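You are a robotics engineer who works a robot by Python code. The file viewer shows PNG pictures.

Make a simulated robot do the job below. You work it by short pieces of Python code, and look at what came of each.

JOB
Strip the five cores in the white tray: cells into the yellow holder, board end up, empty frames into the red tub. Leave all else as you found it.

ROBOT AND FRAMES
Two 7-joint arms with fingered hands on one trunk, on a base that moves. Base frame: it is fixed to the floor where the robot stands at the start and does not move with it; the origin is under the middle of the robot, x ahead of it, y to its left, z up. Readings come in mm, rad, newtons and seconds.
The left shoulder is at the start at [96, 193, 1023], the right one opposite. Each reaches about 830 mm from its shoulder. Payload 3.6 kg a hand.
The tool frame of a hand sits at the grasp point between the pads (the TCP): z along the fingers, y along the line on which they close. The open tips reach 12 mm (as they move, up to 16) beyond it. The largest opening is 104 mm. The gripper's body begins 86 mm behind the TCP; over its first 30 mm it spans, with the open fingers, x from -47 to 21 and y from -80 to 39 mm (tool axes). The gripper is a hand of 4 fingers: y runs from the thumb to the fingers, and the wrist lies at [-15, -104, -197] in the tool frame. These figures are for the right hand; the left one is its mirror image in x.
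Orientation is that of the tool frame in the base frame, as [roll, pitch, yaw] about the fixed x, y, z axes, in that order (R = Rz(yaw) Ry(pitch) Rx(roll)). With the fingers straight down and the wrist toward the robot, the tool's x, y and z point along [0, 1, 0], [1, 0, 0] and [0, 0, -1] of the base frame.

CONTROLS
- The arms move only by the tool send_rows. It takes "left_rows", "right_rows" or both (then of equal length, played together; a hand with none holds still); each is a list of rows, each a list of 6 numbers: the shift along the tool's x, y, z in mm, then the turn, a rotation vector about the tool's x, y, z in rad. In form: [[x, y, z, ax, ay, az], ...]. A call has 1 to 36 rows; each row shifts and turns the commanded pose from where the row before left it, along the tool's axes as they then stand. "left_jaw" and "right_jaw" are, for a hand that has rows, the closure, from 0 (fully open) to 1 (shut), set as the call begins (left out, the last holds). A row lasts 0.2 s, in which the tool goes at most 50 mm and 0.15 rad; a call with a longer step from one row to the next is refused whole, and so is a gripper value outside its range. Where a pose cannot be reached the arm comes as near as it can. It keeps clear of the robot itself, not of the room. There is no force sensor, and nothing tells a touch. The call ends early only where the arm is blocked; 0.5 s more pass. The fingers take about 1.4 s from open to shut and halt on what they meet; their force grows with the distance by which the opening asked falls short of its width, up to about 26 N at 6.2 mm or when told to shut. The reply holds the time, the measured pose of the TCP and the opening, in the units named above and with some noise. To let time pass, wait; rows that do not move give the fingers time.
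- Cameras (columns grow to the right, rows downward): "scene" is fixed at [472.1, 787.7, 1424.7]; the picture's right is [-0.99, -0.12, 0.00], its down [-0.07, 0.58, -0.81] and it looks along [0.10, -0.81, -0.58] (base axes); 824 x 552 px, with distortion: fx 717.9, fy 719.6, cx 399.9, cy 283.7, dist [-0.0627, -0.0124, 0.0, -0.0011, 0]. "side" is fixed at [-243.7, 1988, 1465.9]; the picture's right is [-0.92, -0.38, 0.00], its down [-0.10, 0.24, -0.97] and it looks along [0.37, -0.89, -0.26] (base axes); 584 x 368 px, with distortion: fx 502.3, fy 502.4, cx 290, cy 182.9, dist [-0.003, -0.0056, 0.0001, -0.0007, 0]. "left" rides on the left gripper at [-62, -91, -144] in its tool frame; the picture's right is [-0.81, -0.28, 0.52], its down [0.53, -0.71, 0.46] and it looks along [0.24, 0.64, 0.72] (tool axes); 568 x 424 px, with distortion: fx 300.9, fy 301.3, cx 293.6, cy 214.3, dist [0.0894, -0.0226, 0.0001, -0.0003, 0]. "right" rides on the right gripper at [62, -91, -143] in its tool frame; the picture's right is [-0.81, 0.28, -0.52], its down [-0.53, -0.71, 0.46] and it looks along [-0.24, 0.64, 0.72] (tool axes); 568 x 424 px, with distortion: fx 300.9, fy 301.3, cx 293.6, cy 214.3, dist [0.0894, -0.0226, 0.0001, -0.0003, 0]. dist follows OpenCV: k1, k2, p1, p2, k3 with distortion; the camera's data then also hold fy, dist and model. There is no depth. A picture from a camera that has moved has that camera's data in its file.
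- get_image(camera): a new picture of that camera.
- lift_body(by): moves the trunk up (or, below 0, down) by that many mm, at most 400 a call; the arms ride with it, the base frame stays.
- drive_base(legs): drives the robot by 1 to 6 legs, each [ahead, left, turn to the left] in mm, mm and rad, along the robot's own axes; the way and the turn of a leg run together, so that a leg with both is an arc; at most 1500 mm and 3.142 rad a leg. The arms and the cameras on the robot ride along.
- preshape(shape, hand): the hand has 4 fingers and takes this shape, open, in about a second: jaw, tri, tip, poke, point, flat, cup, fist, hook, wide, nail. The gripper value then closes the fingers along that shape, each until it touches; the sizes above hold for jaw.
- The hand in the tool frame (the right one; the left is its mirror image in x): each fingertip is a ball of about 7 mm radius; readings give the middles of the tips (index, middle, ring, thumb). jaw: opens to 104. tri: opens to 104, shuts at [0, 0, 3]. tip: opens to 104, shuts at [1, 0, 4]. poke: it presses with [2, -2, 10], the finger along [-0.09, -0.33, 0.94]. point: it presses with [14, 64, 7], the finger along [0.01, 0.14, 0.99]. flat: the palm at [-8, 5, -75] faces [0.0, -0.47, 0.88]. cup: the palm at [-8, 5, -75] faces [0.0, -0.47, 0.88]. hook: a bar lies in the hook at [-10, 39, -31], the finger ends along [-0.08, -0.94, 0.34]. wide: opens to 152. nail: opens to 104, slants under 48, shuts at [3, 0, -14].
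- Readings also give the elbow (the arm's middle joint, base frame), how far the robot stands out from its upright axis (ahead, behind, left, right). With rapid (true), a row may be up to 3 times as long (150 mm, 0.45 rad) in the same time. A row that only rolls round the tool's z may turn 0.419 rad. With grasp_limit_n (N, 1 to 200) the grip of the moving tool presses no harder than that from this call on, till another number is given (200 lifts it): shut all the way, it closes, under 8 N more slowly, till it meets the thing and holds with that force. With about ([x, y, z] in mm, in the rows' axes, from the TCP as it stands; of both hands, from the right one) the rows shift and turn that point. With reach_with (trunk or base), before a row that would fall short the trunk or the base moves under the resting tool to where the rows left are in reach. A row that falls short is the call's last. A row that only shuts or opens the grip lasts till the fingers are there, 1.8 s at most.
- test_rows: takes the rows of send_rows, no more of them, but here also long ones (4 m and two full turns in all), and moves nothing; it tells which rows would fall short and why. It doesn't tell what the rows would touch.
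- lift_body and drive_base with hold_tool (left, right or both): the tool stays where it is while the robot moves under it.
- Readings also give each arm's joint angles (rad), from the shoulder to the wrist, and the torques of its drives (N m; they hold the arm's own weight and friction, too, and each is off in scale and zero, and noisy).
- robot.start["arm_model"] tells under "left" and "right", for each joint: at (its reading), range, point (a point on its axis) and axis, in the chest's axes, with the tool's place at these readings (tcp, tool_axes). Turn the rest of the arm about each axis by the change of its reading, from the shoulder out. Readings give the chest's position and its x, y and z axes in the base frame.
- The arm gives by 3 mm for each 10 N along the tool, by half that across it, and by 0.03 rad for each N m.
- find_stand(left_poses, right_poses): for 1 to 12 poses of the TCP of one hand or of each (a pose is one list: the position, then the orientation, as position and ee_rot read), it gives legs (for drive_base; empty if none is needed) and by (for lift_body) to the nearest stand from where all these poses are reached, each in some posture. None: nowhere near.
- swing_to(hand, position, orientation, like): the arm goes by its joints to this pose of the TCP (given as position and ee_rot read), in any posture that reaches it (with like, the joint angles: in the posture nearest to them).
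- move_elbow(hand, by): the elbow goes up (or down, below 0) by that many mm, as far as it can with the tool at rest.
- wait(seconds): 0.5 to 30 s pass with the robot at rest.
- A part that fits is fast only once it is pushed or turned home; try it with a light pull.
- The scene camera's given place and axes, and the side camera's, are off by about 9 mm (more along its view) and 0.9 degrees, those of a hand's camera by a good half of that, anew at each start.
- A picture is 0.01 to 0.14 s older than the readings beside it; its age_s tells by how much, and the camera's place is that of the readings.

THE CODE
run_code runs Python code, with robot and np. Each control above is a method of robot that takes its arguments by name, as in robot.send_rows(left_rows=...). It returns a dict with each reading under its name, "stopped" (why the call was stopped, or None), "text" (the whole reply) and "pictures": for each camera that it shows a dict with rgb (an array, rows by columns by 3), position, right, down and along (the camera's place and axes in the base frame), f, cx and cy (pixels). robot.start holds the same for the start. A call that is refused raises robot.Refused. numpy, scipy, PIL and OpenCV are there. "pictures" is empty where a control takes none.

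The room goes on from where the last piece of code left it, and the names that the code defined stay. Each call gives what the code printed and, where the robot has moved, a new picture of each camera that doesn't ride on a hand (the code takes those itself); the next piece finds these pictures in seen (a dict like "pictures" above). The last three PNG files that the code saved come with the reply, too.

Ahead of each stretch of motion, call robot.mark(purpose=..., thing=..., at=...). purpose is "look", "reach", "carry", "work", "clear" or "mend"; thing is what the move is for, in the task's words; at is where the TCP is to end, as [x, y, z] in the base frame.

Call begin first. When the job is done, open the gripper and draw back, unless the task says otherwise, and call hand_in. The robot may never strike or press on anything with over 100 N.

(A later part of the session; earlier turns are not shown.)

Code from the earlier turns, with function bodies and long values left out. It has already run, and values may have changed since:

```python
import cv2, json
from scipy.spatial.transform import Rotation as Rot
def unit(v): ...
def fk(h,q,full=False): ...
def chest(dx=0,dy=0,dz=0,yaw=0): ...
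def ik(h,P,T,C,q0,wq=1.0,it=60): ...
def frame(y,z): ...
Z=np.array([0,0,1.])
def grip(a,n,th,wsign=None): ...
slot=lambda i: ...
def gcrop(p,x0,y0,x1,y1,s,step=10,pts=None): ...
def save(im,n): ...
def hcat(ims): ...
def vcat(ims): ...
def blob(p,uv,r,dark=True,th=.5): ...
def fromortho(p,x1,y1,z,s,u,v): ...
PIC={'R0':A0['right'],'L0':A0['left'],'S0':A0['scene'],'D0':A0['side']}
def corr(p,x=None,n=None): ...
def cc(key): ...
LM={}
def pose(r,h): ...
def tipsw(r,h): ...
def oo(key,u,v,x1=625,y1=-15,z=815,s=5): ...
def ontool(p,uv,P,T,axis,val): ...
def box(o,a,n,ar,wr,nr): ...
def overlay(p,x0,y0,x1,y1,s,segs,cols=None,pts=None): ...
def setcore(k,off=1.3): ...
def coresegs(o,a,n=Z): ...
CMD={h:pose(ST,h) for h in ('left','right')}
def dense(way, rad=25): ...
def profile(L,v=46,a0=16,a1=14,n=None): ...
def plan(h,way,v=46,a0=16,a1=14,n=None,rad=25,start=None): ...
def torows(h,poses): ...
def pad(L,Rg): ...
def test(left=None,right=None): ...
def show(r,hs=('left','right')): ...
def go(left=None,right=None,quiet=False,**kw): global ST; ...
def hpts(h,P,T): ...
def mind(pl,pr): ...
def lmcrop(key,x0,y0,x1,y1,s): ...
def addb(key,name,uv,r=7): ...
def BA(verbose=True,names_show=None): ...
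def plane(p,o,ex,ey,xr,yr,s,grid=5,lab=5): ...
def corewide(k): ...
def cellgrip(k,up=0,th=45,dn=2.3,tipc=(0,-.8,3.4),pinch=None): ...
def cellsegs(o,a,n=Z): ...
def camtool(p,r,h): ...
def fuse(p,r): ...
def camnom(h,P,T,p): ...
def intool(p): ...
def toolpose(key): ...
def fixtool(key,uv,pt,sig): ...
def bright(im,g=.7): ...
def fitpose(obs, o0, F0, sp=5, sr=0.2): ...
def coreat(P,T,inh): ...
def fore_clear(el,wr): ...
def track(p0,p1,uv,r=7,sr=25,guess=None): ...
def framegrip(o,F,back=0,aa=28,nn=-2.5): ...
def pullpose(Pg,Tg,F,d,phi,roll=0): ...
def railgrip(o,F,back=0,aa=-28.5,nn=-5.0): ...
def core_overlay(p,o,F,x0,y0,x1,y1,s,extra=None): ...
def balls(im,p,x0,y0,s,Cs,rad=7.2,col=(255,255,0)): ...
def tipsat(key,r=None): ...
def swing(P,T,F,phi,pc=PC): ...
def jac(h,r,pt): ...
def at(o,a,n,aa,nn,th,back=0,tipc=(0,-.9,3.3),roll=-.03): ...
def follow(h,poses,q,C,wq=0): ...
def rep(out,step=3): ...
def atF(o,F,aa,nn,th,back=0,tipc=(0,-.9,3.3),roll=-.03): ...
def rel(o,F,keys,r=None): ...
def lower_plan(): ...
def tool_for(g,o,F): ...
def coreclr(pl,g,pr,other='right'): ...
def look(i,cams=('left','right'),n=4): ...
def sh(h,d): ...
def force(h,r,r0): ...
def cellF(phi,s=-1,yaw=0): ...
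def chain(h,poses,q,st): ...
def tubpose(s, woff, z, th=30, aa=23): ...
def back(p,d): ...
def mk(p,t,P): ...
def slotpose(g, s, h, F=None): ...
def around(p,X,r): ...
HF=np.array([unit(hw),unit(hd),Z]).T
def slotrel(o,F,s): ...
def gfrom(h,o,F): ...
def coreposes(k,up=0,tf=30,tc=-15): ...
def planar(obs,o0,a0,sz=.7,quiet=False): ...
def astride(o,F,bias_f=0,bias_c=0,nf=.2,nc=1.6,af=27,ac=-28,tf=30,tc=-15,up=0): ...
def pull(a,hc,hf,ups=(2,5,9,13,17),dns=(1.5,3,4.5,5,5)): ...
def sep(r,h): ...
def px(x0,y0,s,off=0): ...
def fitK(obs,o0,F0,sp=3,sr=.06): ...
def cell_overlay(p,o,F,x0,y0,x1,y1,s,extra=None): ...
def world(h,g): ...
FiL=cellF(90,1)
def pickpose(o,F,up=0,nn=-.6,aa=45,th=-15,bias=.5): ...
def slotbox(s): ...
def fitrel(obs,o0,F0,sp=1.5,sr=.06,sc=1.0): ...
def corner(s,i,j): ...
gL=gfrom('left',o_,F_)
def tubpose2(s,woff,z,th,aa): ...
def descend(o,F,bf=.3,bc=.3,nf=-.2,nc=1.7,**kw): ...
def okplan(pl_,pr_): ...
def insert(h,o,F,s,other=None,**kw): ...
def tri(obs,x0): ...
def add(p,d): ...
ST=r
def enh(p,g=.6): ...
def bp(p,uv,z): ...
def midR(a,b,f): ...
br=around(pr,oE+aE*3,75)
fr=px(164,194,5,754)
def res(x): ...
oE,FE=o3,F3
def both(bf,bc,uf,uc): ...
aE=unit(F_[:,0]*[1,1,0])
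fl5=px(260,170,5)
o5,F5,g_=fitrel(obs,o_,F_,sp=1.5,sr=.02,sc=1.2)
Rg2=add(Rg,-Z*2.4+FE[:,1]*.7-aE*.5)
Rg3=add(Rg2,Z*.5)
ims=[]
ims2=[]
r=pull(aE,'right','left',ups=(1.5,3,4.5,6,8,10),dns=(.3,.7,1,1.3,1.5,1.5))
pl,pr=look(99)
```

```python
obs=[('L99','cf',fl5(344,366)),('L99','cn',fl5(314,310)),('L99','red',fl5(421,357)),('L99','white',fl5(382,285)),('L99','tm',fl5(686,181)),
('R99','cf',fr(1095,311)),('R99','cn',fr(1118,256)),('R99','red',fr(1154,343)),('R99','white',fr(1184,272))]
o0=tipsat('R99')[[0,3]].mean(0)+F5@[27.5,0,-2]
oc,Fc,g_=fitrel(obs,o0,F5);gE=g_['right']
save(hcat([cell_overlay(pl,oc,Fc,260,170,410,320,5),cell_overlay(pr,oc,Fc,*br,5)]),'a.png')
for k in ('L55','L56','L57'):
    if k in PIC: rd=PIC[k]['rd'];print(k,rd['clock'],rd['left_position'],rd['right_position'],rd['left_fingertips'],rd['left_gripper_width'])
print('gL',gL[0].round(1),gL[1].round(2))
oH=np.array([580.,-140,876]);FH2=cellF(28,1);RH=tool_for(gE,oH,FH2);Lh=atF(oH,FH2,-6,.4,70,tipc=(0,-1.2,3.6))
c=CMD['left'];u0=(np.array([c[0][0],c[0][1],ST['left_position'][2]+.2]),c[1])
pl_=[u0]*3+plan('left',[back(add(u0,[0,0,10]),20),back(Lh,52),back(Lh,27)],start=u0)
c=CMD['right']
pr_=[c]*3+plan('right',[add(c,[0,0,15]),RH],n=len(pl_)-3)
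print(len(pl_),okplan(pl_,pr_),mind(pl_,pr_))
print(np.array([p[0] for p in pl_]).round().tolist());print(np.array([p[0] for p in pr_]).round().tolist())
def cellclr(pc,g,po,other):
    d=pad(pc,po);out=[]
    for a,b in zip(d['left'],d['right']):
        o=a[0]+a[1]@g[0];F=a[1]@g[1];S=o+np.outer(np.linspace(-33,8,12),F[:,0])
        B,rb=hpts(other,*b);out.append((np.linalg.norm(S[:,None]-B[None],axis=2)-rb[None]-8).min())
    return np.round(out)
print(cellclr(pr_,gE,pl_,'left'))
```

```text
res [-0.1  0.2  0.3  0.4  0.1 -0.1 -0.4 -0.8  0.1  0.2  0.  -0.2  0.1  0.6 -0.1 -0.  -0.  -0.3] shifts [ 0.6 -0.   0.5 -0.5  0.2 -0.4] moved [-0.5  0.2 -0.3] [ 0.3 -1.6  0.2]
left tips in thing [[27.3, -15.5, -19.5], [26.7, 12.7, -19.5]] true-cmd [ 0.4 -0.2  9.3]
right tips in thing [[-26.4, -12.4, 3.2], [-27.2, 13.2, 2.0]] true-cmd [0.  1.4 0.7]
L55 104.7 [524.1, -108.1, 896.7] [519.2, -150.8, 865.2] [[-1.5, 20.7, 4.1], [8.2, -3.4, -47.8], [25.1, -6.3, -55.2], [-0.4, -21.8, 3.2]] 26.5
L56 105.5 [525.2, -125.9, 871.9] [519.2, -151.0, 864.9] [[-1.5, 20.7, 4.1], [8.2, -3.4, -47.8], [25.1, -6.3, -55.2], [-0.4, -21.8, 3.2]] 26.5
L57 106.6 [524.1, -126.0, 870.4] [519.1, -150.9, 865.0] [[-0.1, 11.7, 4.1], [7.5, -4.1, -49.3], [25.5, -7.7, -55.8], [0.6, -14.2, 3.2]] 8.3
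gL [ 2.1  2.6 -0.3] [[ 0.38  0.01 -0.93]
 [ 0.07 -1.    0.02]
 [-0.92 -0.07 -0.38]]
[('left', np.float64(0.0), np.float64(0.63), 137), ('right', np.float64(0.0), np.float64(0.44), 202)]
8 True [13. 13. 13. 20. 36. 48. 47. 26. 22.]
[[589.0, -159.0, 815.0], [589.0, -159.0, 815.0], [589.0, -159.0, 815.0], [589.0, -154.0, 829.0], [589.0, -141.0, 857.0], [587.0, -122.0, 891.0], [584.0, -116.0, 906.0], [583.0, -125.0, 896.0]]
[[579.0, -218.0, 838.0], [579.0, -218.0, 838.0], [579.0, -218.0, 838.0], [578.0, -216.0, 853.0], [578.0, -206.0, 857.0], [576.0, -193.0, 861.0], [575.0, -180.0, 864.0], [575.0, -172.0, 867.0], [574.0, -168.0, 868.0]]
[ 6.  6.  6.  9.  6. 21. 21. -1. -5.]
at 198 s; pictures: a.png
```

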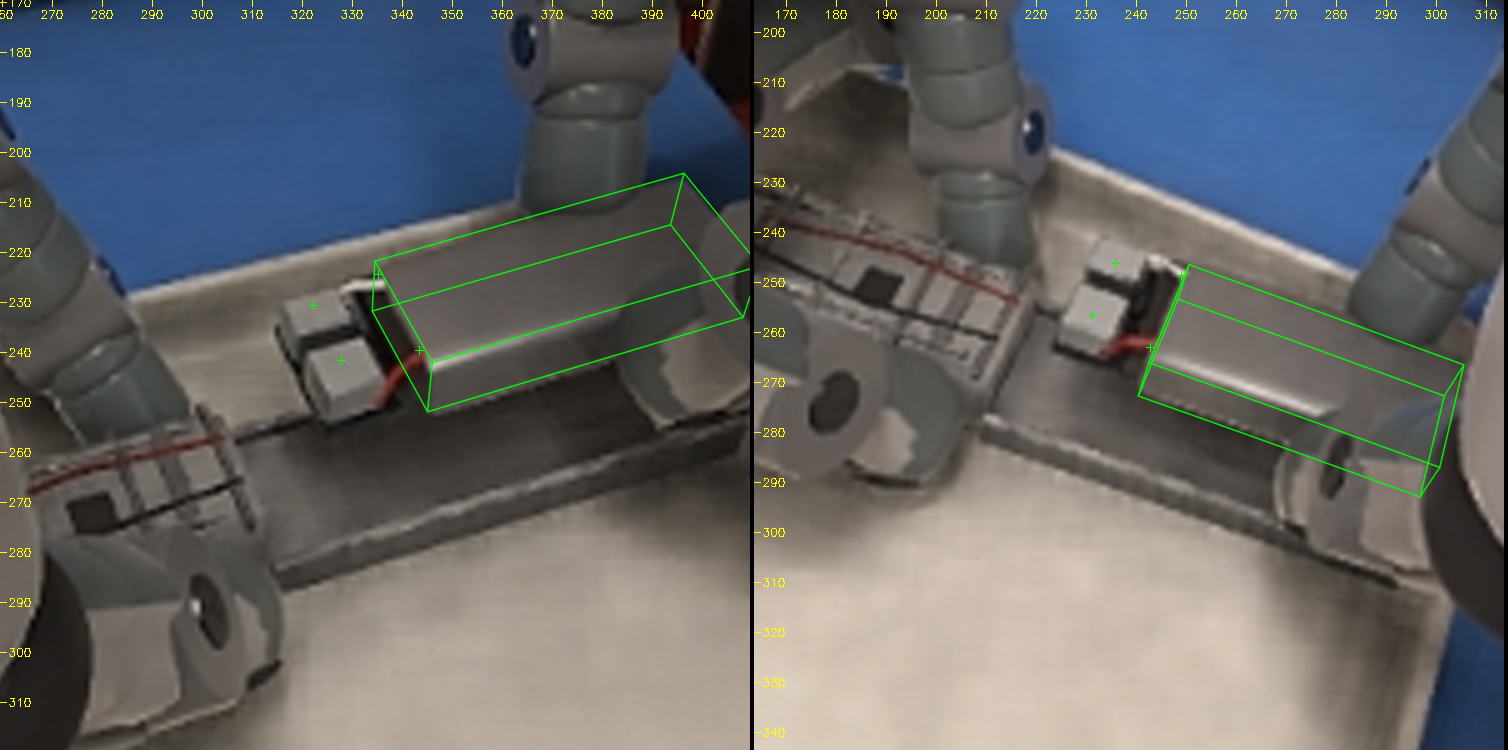

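```python
c=CMD['left'];u0=(np.array([c[0][0],c[0][1],ST['left_position'][2]+.3])+FE[:,1]*1.0,c[1])
pl_=[u0]*3+plan('left',[add(u0,[0,3,18]),back(Lh,40),back(Lh,28)],start=u0,v=36)
c=CMD['right']
pr_=[c]*3+plan('right',[add(c,[0,0,12]),RH],n=len(pl_)-3)
print(len(pl_),len(pr_),okplan(pl_,pr_),mind(pl_,pr_),cellclr(pr_,gE,pl_,'left'))
print(np.array([p[0] for p in pl_]).round().tolist());print(np.array([p[0] for p in pr_]).round().tolist())
assert mind(pl_,pr_).min()>8
mk('reach','cell of the fifth core',Lh[0])
r=go(pl_,pr_,left_jaw=.755,grasp_limit_n=12)
print(sep(r,'right'));print(sep(r,'left'))
pl,pr,ps=look(100,('left','right','scene'))
oh,Fh=world('right',gE)
b=around(pl,oh+Fh[:,0]*-8,62);b2=around(pr,oh+Fh[:,0]*-8,62);print(b,b2)
save(hcat([gcrop(pl,*b,6),gcrop(pr,*b2,6)]),'a.png')
save(hcat([cell_overlay(pl,oh,Fh,*b,5),cell_overlay(pr,oh,Fh,*b2,5)]),'b.png')
save(hcat([pl['rgb'],pr['rgb']]),'c.png')
```

```text
[('left', np.float64(0.0), np.float64(0.63), 137), ('right', np.float64(0.0), np.float64(0.44), 202)]
8 9 True [13. 13. 13. 18. 30. 33. 37. 27. 23.] [ 6.  6.  6.  6. -0.  4. 10.  1. -4.]
[[588.0, -159.0, 815.0], [588.0, -159.0, 815.0], [588.0, -159.0, 815.0], [588.0, -156.0, 828.0], [587.0, -146.0, 851.0], [586.0, -133.0, 876.0], [584.0, -122.0, 896.0], [583.0, -125.0, 897.0]]
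[[579.0, -218.0, 838.0], [579.0, -218.0, 838.0], [579.0, -218.0, 838.0], [578.0, -215.0, 851.0], [578.0, -206.0, 855.0], [576.0, -192.0, 859.0], [575.0, -180.0, 864.0], [575.0, -172.0, 866.0], [574.0, -168.0, 868.0]]
left P [ 580.8 -125.9  897.4] err [-2.16 -1.29  0.36] rot err [ 0.  1. -6.] w 26.1 tips [[-0.8, 19.6, 4.3], [9.7, -4.0, -47.1], [25.1, -7.2, -55.1], [-0.2, -21.3, 3.3]] 
   q [1.936, 0.393, -1.189, 1.735, 0.981, -0.995, 1.405] tq [14.89, -0.02, 6.42, 1.5, -0.17, 0.67, 0.12] elbow [385.8, 285.9, 951.6]
right P [ 574.4 -168.   868.3] err [ 0.06 -0.36  0.52] rot err [ 1.  0. -1.] w 10.8 tips [[2.0, 13.0, 4.0], [-7.9, -2.0, -58.9], [-24.3, -3.3, -66.0], [1.1, -12.0, 3.6]] 
   q [2.171, 1.251, -1.609, 2.077, 1.058, -0.616, 1.581] tq [10.48, -0.21, 8.56, 0.91, -0.26, 0.75, 0.05] elbow [223.6, -482.9, 1014.3]
t 200.4 stopped None chest [80.9, 0.6, 1034.9]
(200.4, 'sep', np.float64(25.0), 'w', 10.8, [2.0, 13.0, 4.0], [1.1, -12.0, 3.6], 'mid', np.float64(-58.9), 'dz', np.float64(0.5), array([1.5, 0.3, 0.2]))
(200.4, 'sep', np.float64(40.9), 'w', 26.1, [-0.8, 19.6, 4.3], [-0.2, -21.3, 3.3], 'mid', np.float64(-47.1), 'dz', np.float64(0.4), array([ 1.5, -3.1, -7.9]))
(252, 224, 376, 348) (194, 201, 318, 325)
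at 200 s; pictures: scene, side, a.png, b.png, c.png
```

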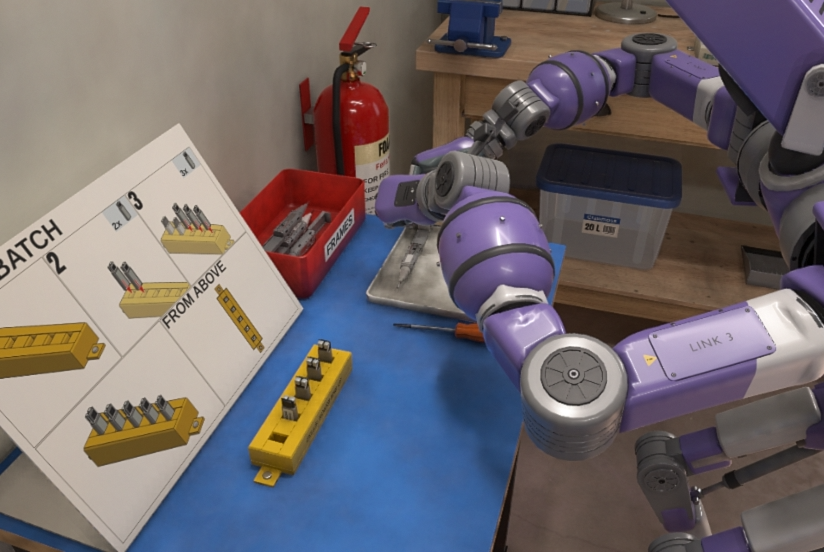

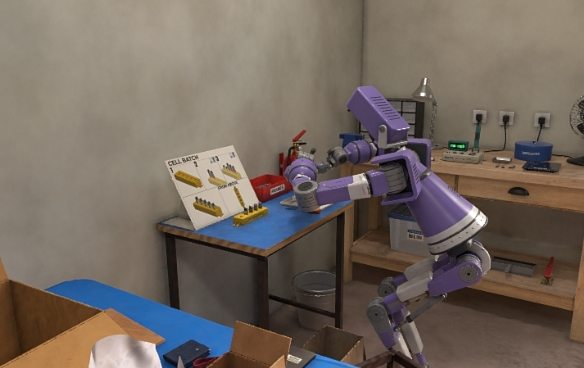

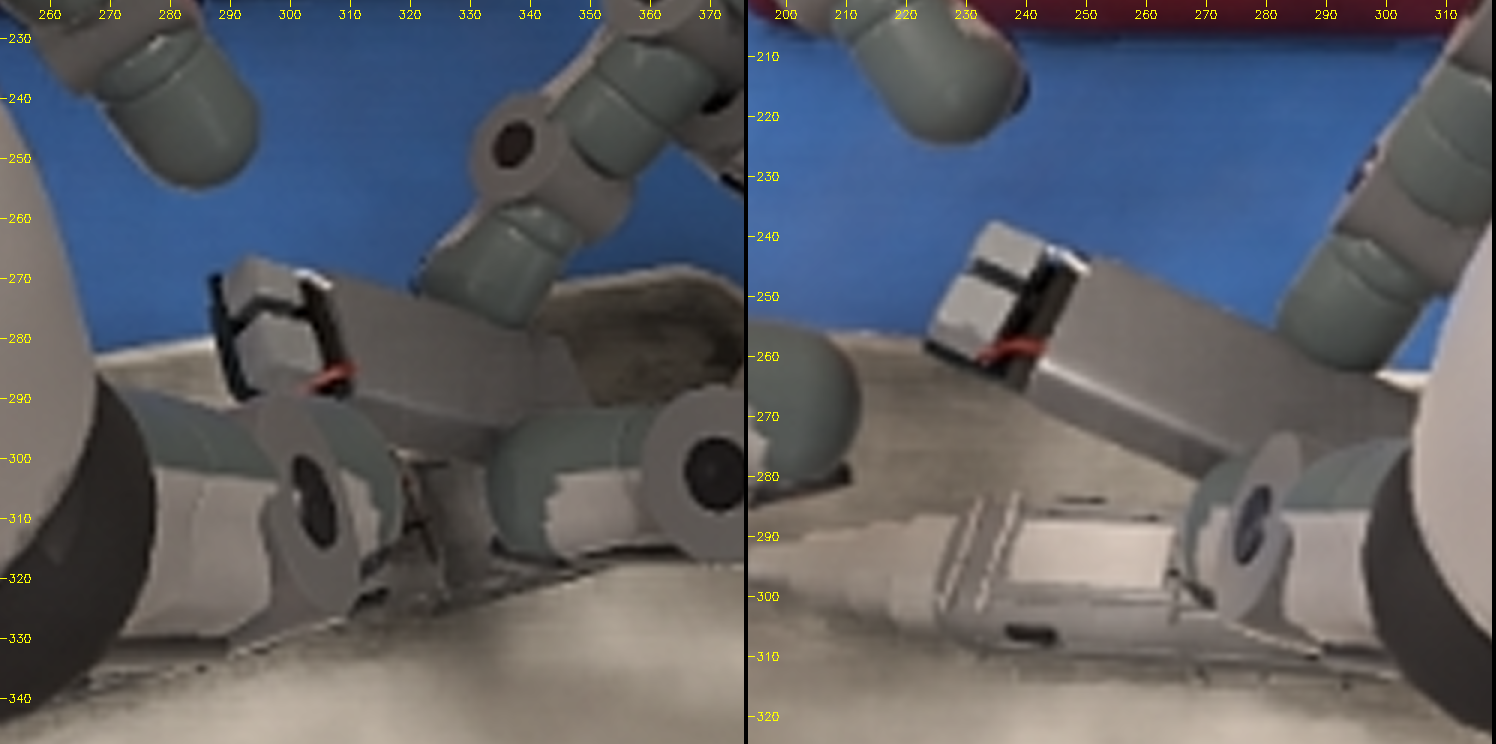

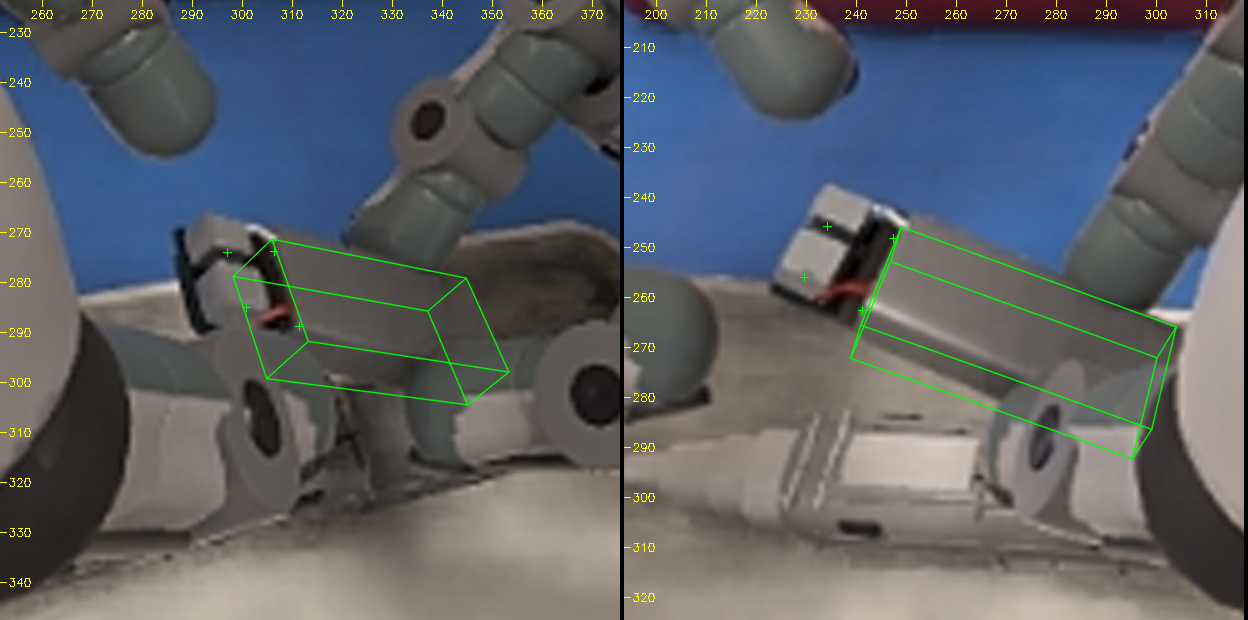

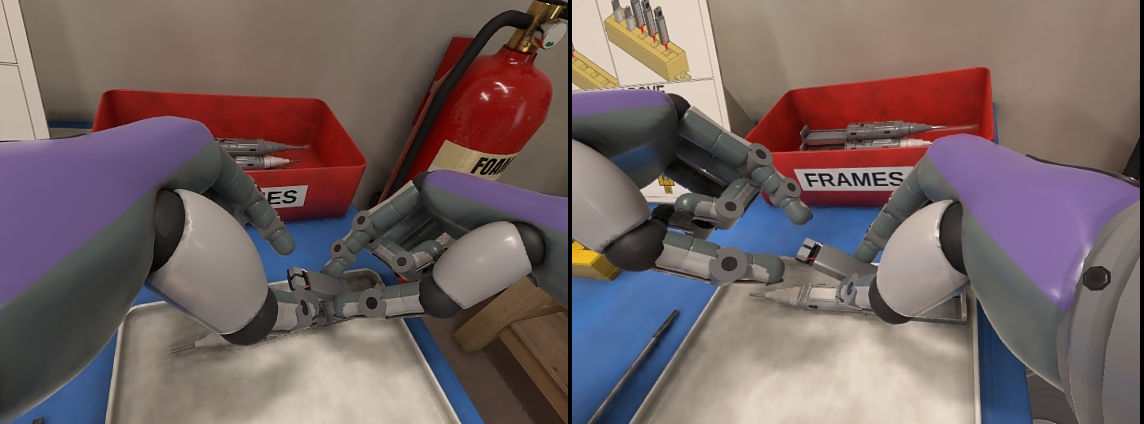

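```python
fl=px(252,224,6);fr=px(194,201,6,748)
obs=[('L100','cf',fl(290,342)),('L100','cn',fl(271,280)),('L100','red',fl(351,371)),('L100','white',fl(328,286)),('L100','tm',fl(565,337)),
('R100','cf',fr(977,303)),('R100','cn',fr(1005,247)),('R100','red',fr(1043,347)),('R100','white',fr(1085,270))]
oh,Fh,g_=fitrel(obs,oh,Fh,sp=2,sr=.08)
save(hcat([cell_overlay(pl,oh,Fh,*b,5),cell_overlay(pr,oh,Fh,*b2,5)]),'b.png')
Lh=atF(oh,Fh,-5.8,.4,70,tipc=(-.3,-1.2,3.7))
print(Lh[0],((Lh[0]-CMD['left'][0])@Lh[1]).round(1),np.degrees(Rot.from_matrix(CMD['left'][1].T@Lh[1]).as_rotvec()).round(1))
print(mind([back(Lh,18),back(Lh,6),Lh],None),okplan([back(Lh,18),back(Lh,6),Lh],None))
```

```text
res [-0.1  0.2 -0.2  0.1  0.5 -0.1 -0.2 -0.4 -0.1  0.2 -0.2  0.4  0.5  0.2 -0.2  0.1 -0.1 -0.6] shifts [-0.1 -0.   0.1 -0.3  0.2 -0.1] moved [-0.2 -1.9  0.4] [ 1.7  0.1 -3.9]
left tips in thing [[20.1, -15.7, 11.9], [17.6, 25.1, 10.0]] true-cmd [-1.  -1.3  0.5]
right tips in thing [[-26.5, -12.3, 3.4], [-28.0, 12.6, 1.9]] true-cmd [-0.2 -1.2 -0.2]
[ 582.31 -143.44  876.45] [-0.   3.8 27.6] [ 4.2 -0.1 -0.2]
[('left', np.float64(0.0), np.float64(0.74), 149)]
[14.  2. -3.] True
at 200 s; pictures: b.png
```

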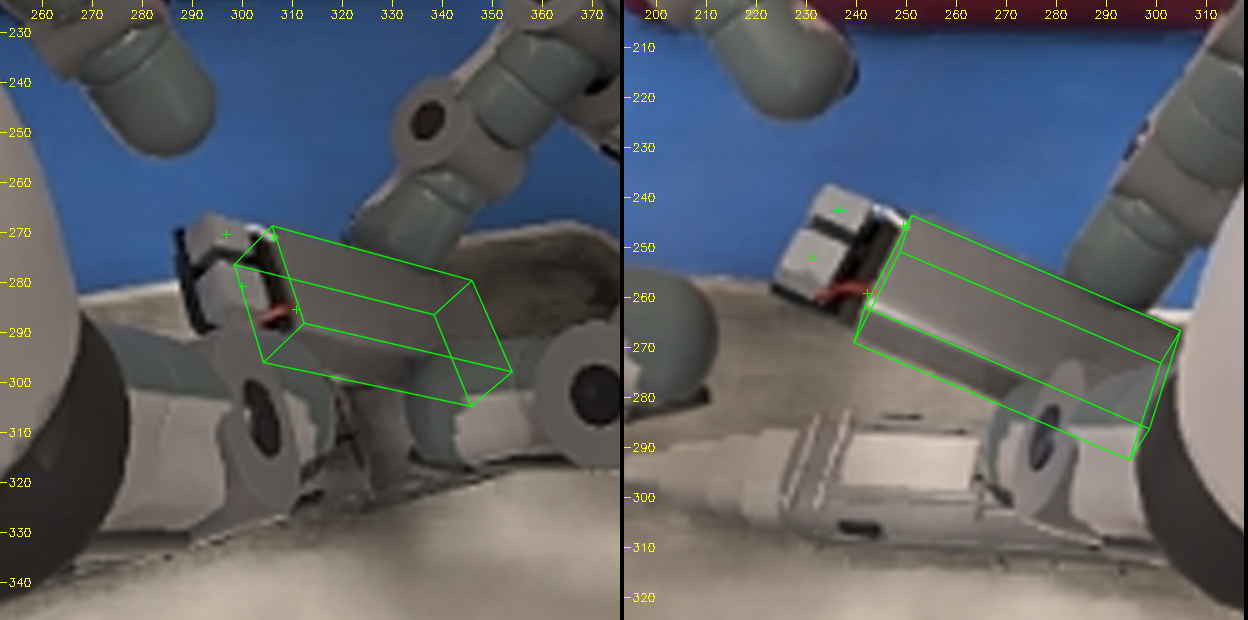

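```python
Lc=add(Lh,[.5,.6,0])
r=go([back(Lc,19),back(Lc,7),Lc],None)
pl,pr=look(101)
b=(240,215,364,339)
save(hcat([gcrop(pl,*b,6),gcrop(pr,*b2,6)]),'a.png')
save(hcat([gcrop(cc('L56'),*b,5),gcrop(cc('R56'),*b2,5)]) if 'R56' in PIC else gcrop(cc('L56'),*b,5),'b.png')
print(((tipsat('L101')[[0,3]]-oh)@Fh).round(1))
```

```text
left P [ 582.7 -145.6  877.6] err [-0.11 -2.76  1.15] rot err [-5. -1. -4.] w 26.1 tips [[-0.8, 19.6, 4.3], [9.7, -4.0, -47.1], [25.1, -7.2, -55.1], [-0.2, -21.3, 3.3]] 
   q [1.92, 0.332, -1.203, 1.635, 1.047, -0.965, 1.325] tq [14.9, -0.52, 6.3, 1.87, -0.21, 0.82, 0.09] elbow [388.9, 266.3, 945.3]
t 201.3 stopped None chest [80.9, 0.7, 1034.9]
[[ -5.5 -21.7   1.4]
 [ -5.5  19.2   0.5]]
at 201 s; pictures: scene, side, a.png, b.png
```

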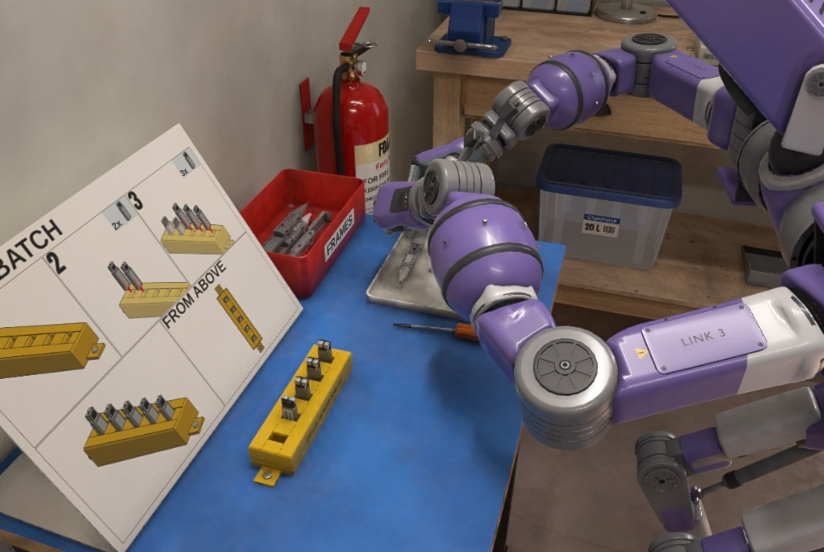

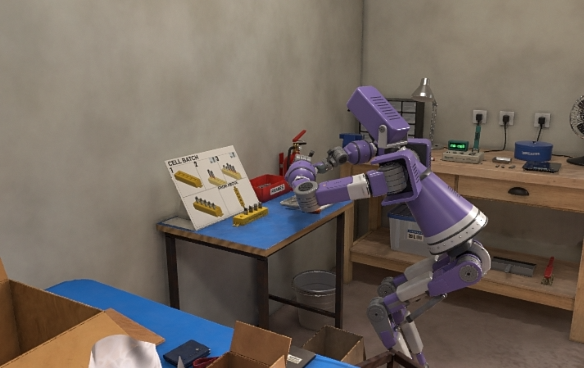

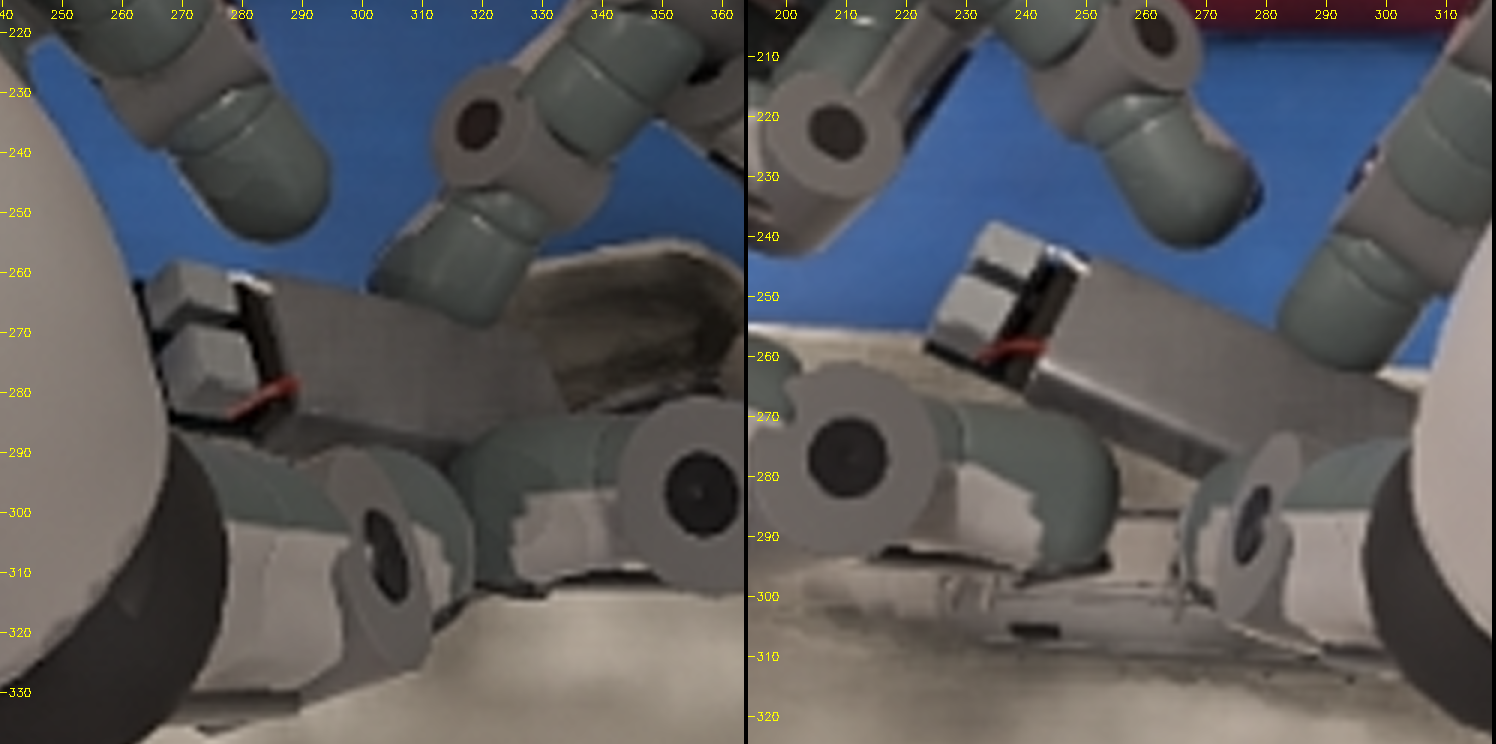

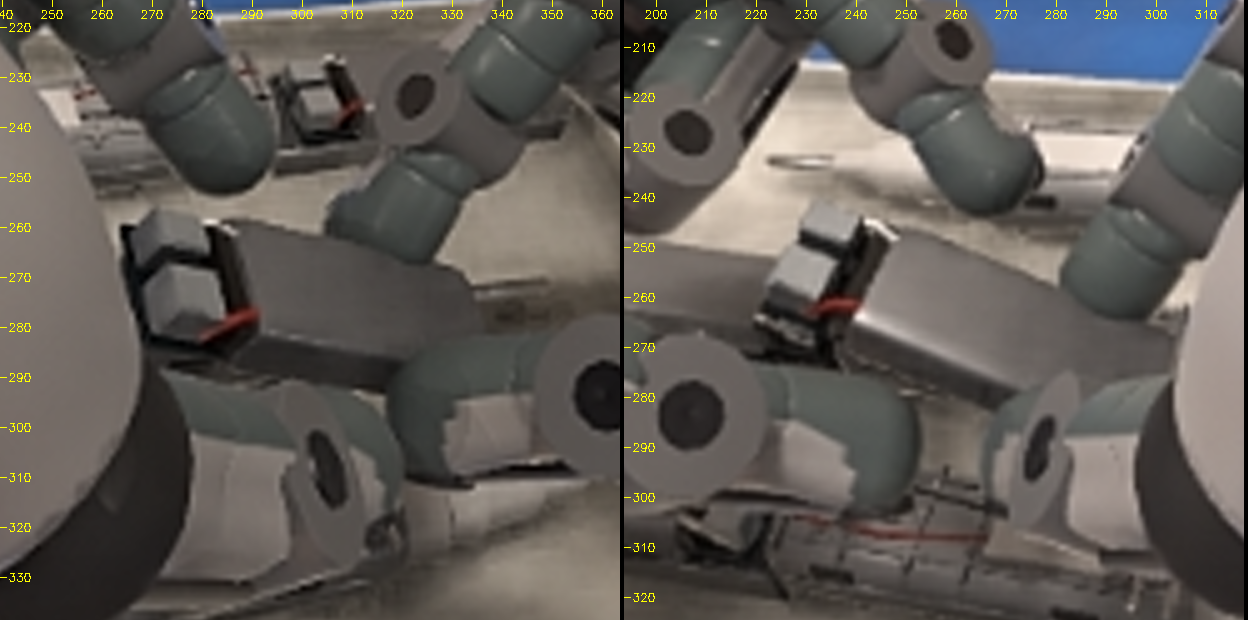

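```python
fl=px(240,215,6)
obs=[('L101','cf',fl(224,362)),('L101','cn',fl(208,289)),('L101','red',fl(294,385)),('L101','white',fl(268,291)),('L101','tm',fl(538,340)),
('R101','cf',fr(977,303)),('R101','cn',fr(1005,247)),('R101','red',fr(1043,347)),('R101','white',fr(1085,270))]
oh,Fh,g_=fitrel(obs,oh,Fh,sp=1,sr=.03)
t=((np.array(ST['left_fingertips'])[[0,3]]-g_['left'][0])@g_['left'][1]).mean(0)
d=np.array([-6.2,0,.4])-t;print(t,d)
d=np.clip(d,-1.8,1.8)*[.7,1,.8]
Lc2=add(CMD['left'],Fh@d);r0=ST
r=go([Lc2]*5,None,left_jaw=1,grasp_limit_n=12)
print(sep(r,'left'));print(sep(r,'right'));print(force('left',r,r0).round(1),force('right',r,r0).round(1))
pl,pr,ps=look(102,('left','right','scene'))
save(hcat([gcrop(pl,*b,6),gcrop(pr,*b2,6)]),'a.png')
```

```text
res [-0.1 -0.3 -0.8 -0.1  0.7  0.5  0.3 -0.2 -0.1  0.  -0.2  0.3  0.5  0.2 -0.2  0.1 -0.1 -0.5] shifts [ 0.3 -0.6  0.8 -0.3 -0.1 -0.3] moved [ 0.4  0.1 -0.8] [ 0.2 -0.5 -0.2]
left tips in thing [[-5.8, -22.2, 3.2], [-5.9, 18.7, 2.2]] true-cmd [ 0.8 -1.1  1.3]
right tips in thing [[-26.5, -12.3, 3.8], [-28.1, 12.6, 2.2]] true-cmd [-0.3 -0.5 -0.6]
[-5.84 -1.75  2.71] [-0.36  1.75 -2.31]
left P [ 580.8 -142.7  877.4] err [-0.32 -0.71  2.22] rot err [-5. -1. -2.] w 10.9 tips [[-1.2, 10.6, 3.3], [9.7, -2.6, -52.3], [25.1, -7.4, -60.6], [-1.1, -14.9, 2.9]] 
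   q [1.916, 0.337, -1.204, 1.648, 1.038, -0.967, 1.333] tq [15.32, -0.32, 6.39, 2.14, -0.15, 0.81, 0.17] elbow [388.8, 268.4, 945.7]
t 202.8 stopped None chest [80.9, 0.7, 1034.9]
(202.8, 'sep', np.float64(25.5), 'w', 10.9, [-1.2, 10.6, 3.3], [-1.1, -14.9, 2.9], 'mid', np.float64(-52.3), 'dz', np.float64(2.2), array([ 2.4, -3.4, -8.8]))
(202.8, 'sep', np.float64(25.4), 'w', 13.0, [0.9, 11.6, 2.9], [-0.6, -13.7, 3.7], 'mid', np.float64(-58.9), 'dz', np.float64(0.6), array([ 2.2,  1.5, -0. ]))
[ 1.  -1.2 -0.9] [ 1.3  1.  -0.3]
at 203 s; pictures: scene, side, a.png
```

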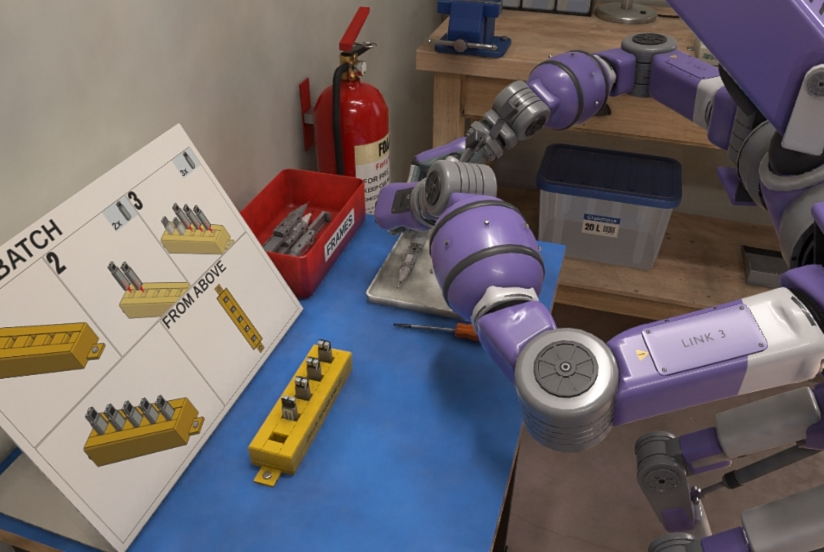

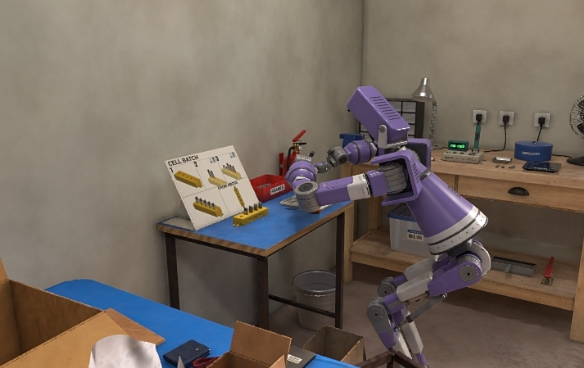

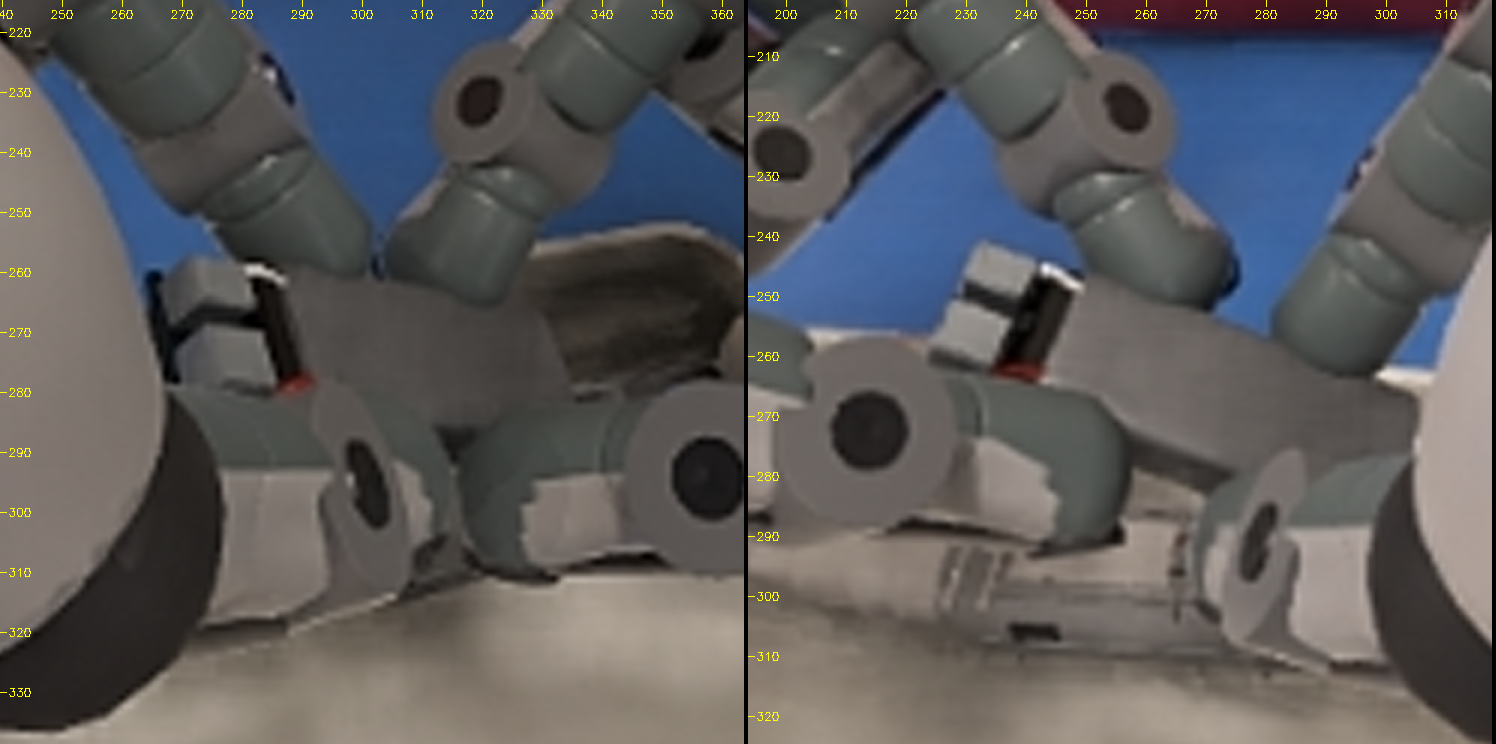

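```python
obs=[('L102','cf',fl(240,355)),('L102','cn',fl(223,283)),('L102','red',fl(308,382)),('L102','white',fl(281,282)),('L102','tm',fl(548,318)),
('R102','cf',fr(977,331)),('R102','cn',fr(1003,271)),('R102','red',fr(1038,374)),('R102','white',fr(1079,287))]
o_,F_,g_=fitrel(obs,oh,Fh,sp=1.5,sr=.08);gN=g_['left'];print(gN[0].round(1),gN[1].round(2))
aF=unit(F5[:,0]*[1,1,0]);FF=np.array([aF,np.cross(Z,aF),Z]).T;oF=np.r_[o5[:2],812.6]
save(hcat([core_overlay(ps,oF,FF,380,225,440,295,10),gcrop(ps,380,225,440,295,10)]),'a.png')
l100=cc('L100');r100=cc('R100')
save(hcat([core_overlay(r100,oF,FF,165,265,405,345,5)]),'b.png')
save(hcat([gcrop(r100,165,265,405,345,5)]),'c.png')
```

```text
res [-0.3  0.3 -0.8 -0.2  0.6 -0.   0.5 -0.3 -0.1  0.2 -0.7  0.2  0.  -0.   0.4 -0.1  0.3 -0. ] shifts [ 1.   0.9  0.5 -0.2 -0.6 -0.2] moved [-1.2  1.6 -0.3] [-3.3  0.5  2.1]
left tips in thing [[-4.6, -12.5, 2.0], [-4.1, 13.0, 3.1]] true-cmd [ 0.3 -1.   1.5]
right tips in thing [[-27.6, -12.0, 4.3], [-28.4, 13.3, 2.8]] true-cmd [-0.1 -1.2 -0.4]
[ 2.7 -1.8 -0.1] [[ 0.34  0.04 -0.94]
 [-0.   -1.   -0.04]
 [-0.94  0.02 -0.34]]
at 203 s; pictures: a.png, b.png, c.png
```

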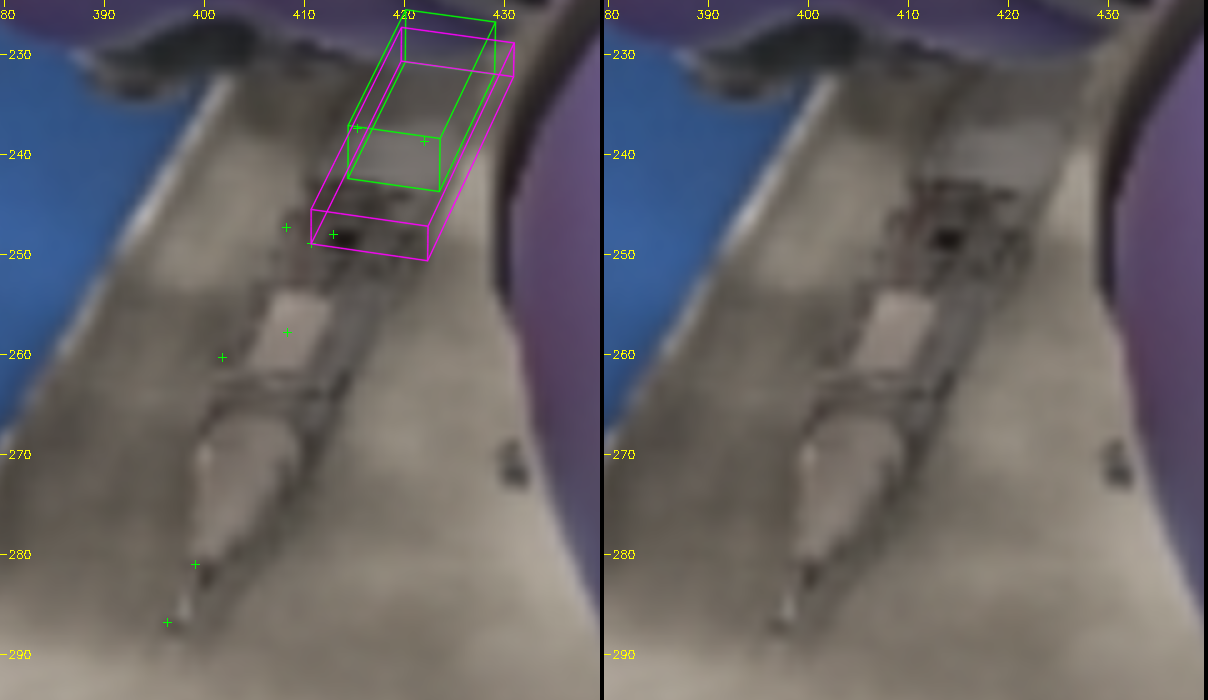

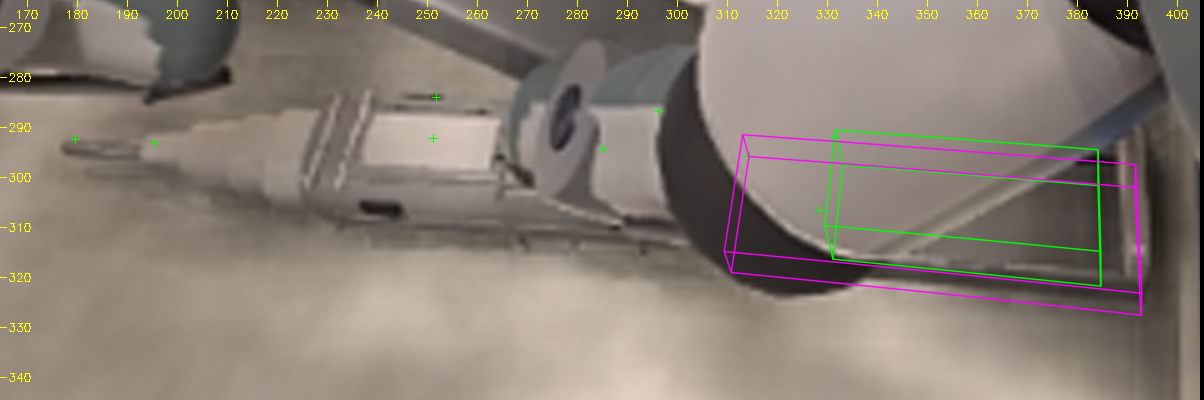

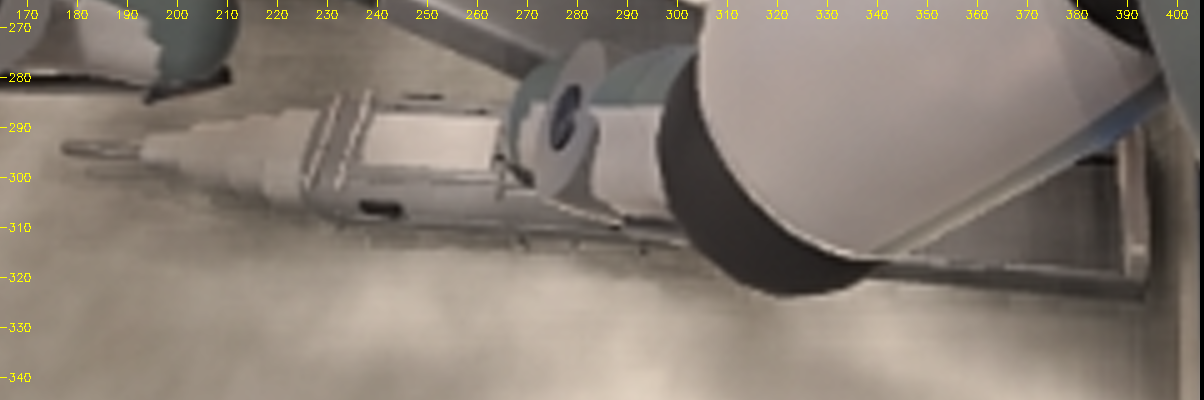

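```python
fs=px(380,225,10,604)
oF,FF=planar([(ps,'chip',fs(947,238)),(ps,'lb',fs(893,330)),(ps,'nose',fs(812,560)),(r100,'lb',(251,293.2)),(r100,'nose',(193,294.3)),(r100,'tip',(177.5,294))],oF,aF,.01)
pre=slotpose(gN,'s4',8,FiL)
c=CMD['left']
pl_=[c]*3+plan('left',[add(c,[2,22,16]),(np.array([600,60,912.]),midR(c[1],pre[1],.5)),add(pre,[-32,-6,24]),pre])
hvF=pickpose(oF,FF,22)
c=CMD['right']
pr_=[c]*5+plan('right',[add(hvF,[-3,-8,14]),hvF],n=6)
print(len(pl_),len(pr_),okplan(pl_,pr_),mind(pl_,pr_))
for p in pl_[3:]:
    ft=p[0]+p[1]@(gN[0]+gN[1]@[-37,0,0]);print(p[0].round(),((ft-LM['s4'])@HF).round())
print(np.array([p[0] for p in pr_]).round().tolist())
test(pl_,pr_)
```

```text
res [-0.7 -0.1  0.4  0.5 -0.4  0.8 -0.9  0.1  0.9  0.6  0.6  0.1] o [ 583.22 -186.71  812.6 ] a [0.12 0.99 0.  ]
[('left', np.float64(0.0), np.float64(0.59), 147), ('right', np.float64(0.0), np.float64(0.43), 202)]
15 12 True [ -2.  -2.  -2.  13.  44.  88. 131. 157. 162. 170. 182. 203. 229. 240. 245.]
[ 582. -129.  884.] [ -39. -436.   37.]
[585. -99. 894.] [ -42. -404.   44.]
[589. -54. 899.] [ -45. -356.   46.]
[594.  -9. 904.] [ -49. -308.   48.]
[598.  36. 909.] [ -52. -258.   50.]
[606.  80. 910.] [ -52. -209.   49.]
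[619. 124. 907.] [ -46. -160.   44.]
[632. 168. 903.] [ -41. -110.   40.]
[645. 211. 900.] [-36. -61.  36.]
[658. 250. 895.] [-29. -16.  31.]
[679. 259. 880.] [-10.  -4.  16.]
[690. 261. 872.] [-0.  0.  8.]
[[574.0, -168.0, 868.0], [574.0, -168.0, 868.0], [574.0, -168.0, 868.0], [574.0, -168.0, 868.0], [574.0, -168.0, 868.0], [575.0, -166.0, 867.0], [577.0, -164.0, 864.0], [579.0, -160.0, 861.0], [581.0, -157.0, 857.0], [584.0, -153.0, 854.0], [586.0, -148.0, 847.0], [588.0, -143.0, 837.0]]
15 rows: every row is in reach
left fingertips at the last pose, as now bent (base frame): [[701.0, 258.0, 869.0], [685.0, 251.0, 926.0], [684.0, 264.0, 939.0], [676.0, 262.0, 870.0]]
right fingertips at the last pose, as now bent (base frame): [[600.0, -142.0, 836.0], [581.0, -164.0, 893.0], [577.0, -182.0, 895.0], [574.0, -139.0, 835.0]]
at 203 s; pictures: scene, side
```

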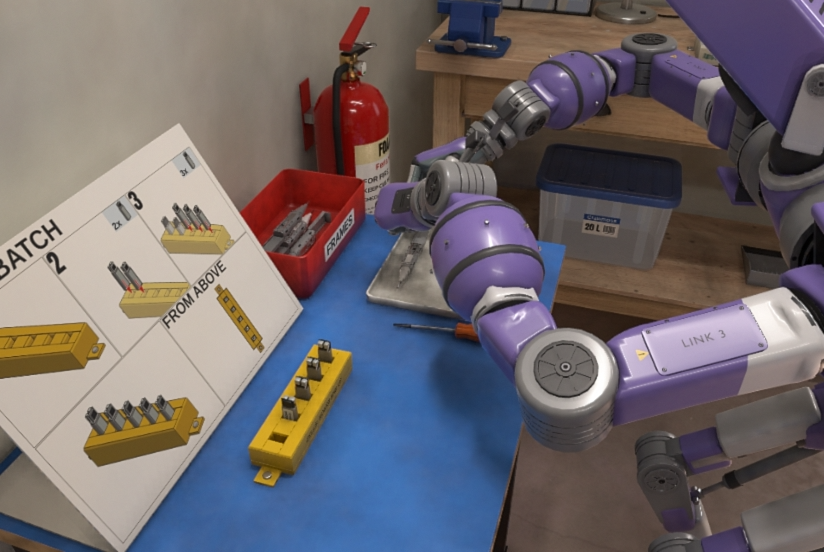

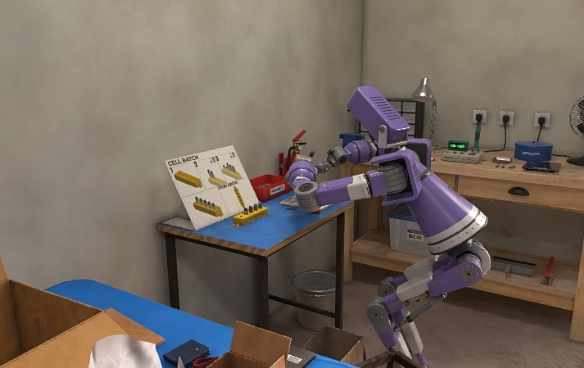

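```python
mk('carry','cell of the fifth core',slotpose(gN,'s4',-19.5,FiL)[0])
r=go(pl_,pr_,right_jaw=.755)
print(sep(r,'left'));print(sep(r,'right'))
pl,pr,ps=look(103,('left','right','scene'))
o_,F_=world('left',gN)
bl=around(pl,LM['s4']+Z*18,50);bs=around(ps,LM['s4']+Z*18,32);br=around(pr,oF+FF[:,0]*60,90);print(bl,bs,br)
cs=[corner('s4',i,j) for i in(1,-1) for j in(1,-1)]
save(hcat([gcrop(enh(pl,.7),*bl,8),gcrop(enh(ps,.7),*bs,12)]),'a.png')
save(hcat([cell_overlay(pl,o_,F_,*bl,6,cs),cell_overlay(ps,o_,F_,*bs,9,cs)]),'b.png')
save(hcat([gcrop(pr,*br,4),core_overlay(pr,oF,FF,*br,4)]),'c.png')
```

```text
left P [688.9 261.1 873.2] err [-0.76 -0.1   0.95] rot err [ 6.  1. -2.] w 12.0 tips [[-0.4, 9.7, 3.8], [9.9, -1.4, -58.5], [24.5, -4.7, -65.8], [-1.7, -15.3, 1.6]] 
   q [2.211, 0.752, -1.428, 1.457, 0.944, -1.321, 0.482] tq [15.03, 0.71, 6.32, 0.97, -0.49, 0.49, 0.21] elbow [344.8, 384.5, 1025.4]
right P [ 587.6 -142.   837.2] err [-0.5   0.88 -0.18] rot err [-1.  2. -1.] w 28.7 tips [[1.2, 20.2, 4.3], [-9.4, -3.8, -47.6], [-25.1, -7.5, -55.8], [0.5, -21.3, 3.4]] 
   q [2.33, 0.941, -1.716, 1.998, 1.007, -1.07, 1.45] tq [12.94, -0.58, 8.16, -0.01, -0.43, 0.39, 0.06] elbow [304.8, -425.7, 1040.8]
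t 207.0 stopped None chest [80.1, 0.3, 1033.0]
(207.0, 'sep', np.float64(25.1), 'w', 12.0, [-0.4, 9.7, 3.8], [-1.7, -15.3, 1.6], 'mid', np.float64(-58.5), 'dz', np.float64(0.9), array([ 1. , -0.8, -7.4]))
(207.0, 'sep', np.float64(41.5), 'w', 28.7, [1.2, 20.2, 4.3], [0.5, -21.3, 3.4], 'mid', np.float64(-47.6), 'dz', np.float64(-0.2), array([-1.2,  0.2, -1.1]))
(272, 228, 372, 328) (243, 393, 307, 457) (167, 187, 347, 367)
at 207 s; pictures: scene, side, a.png, b.png, c.png
```

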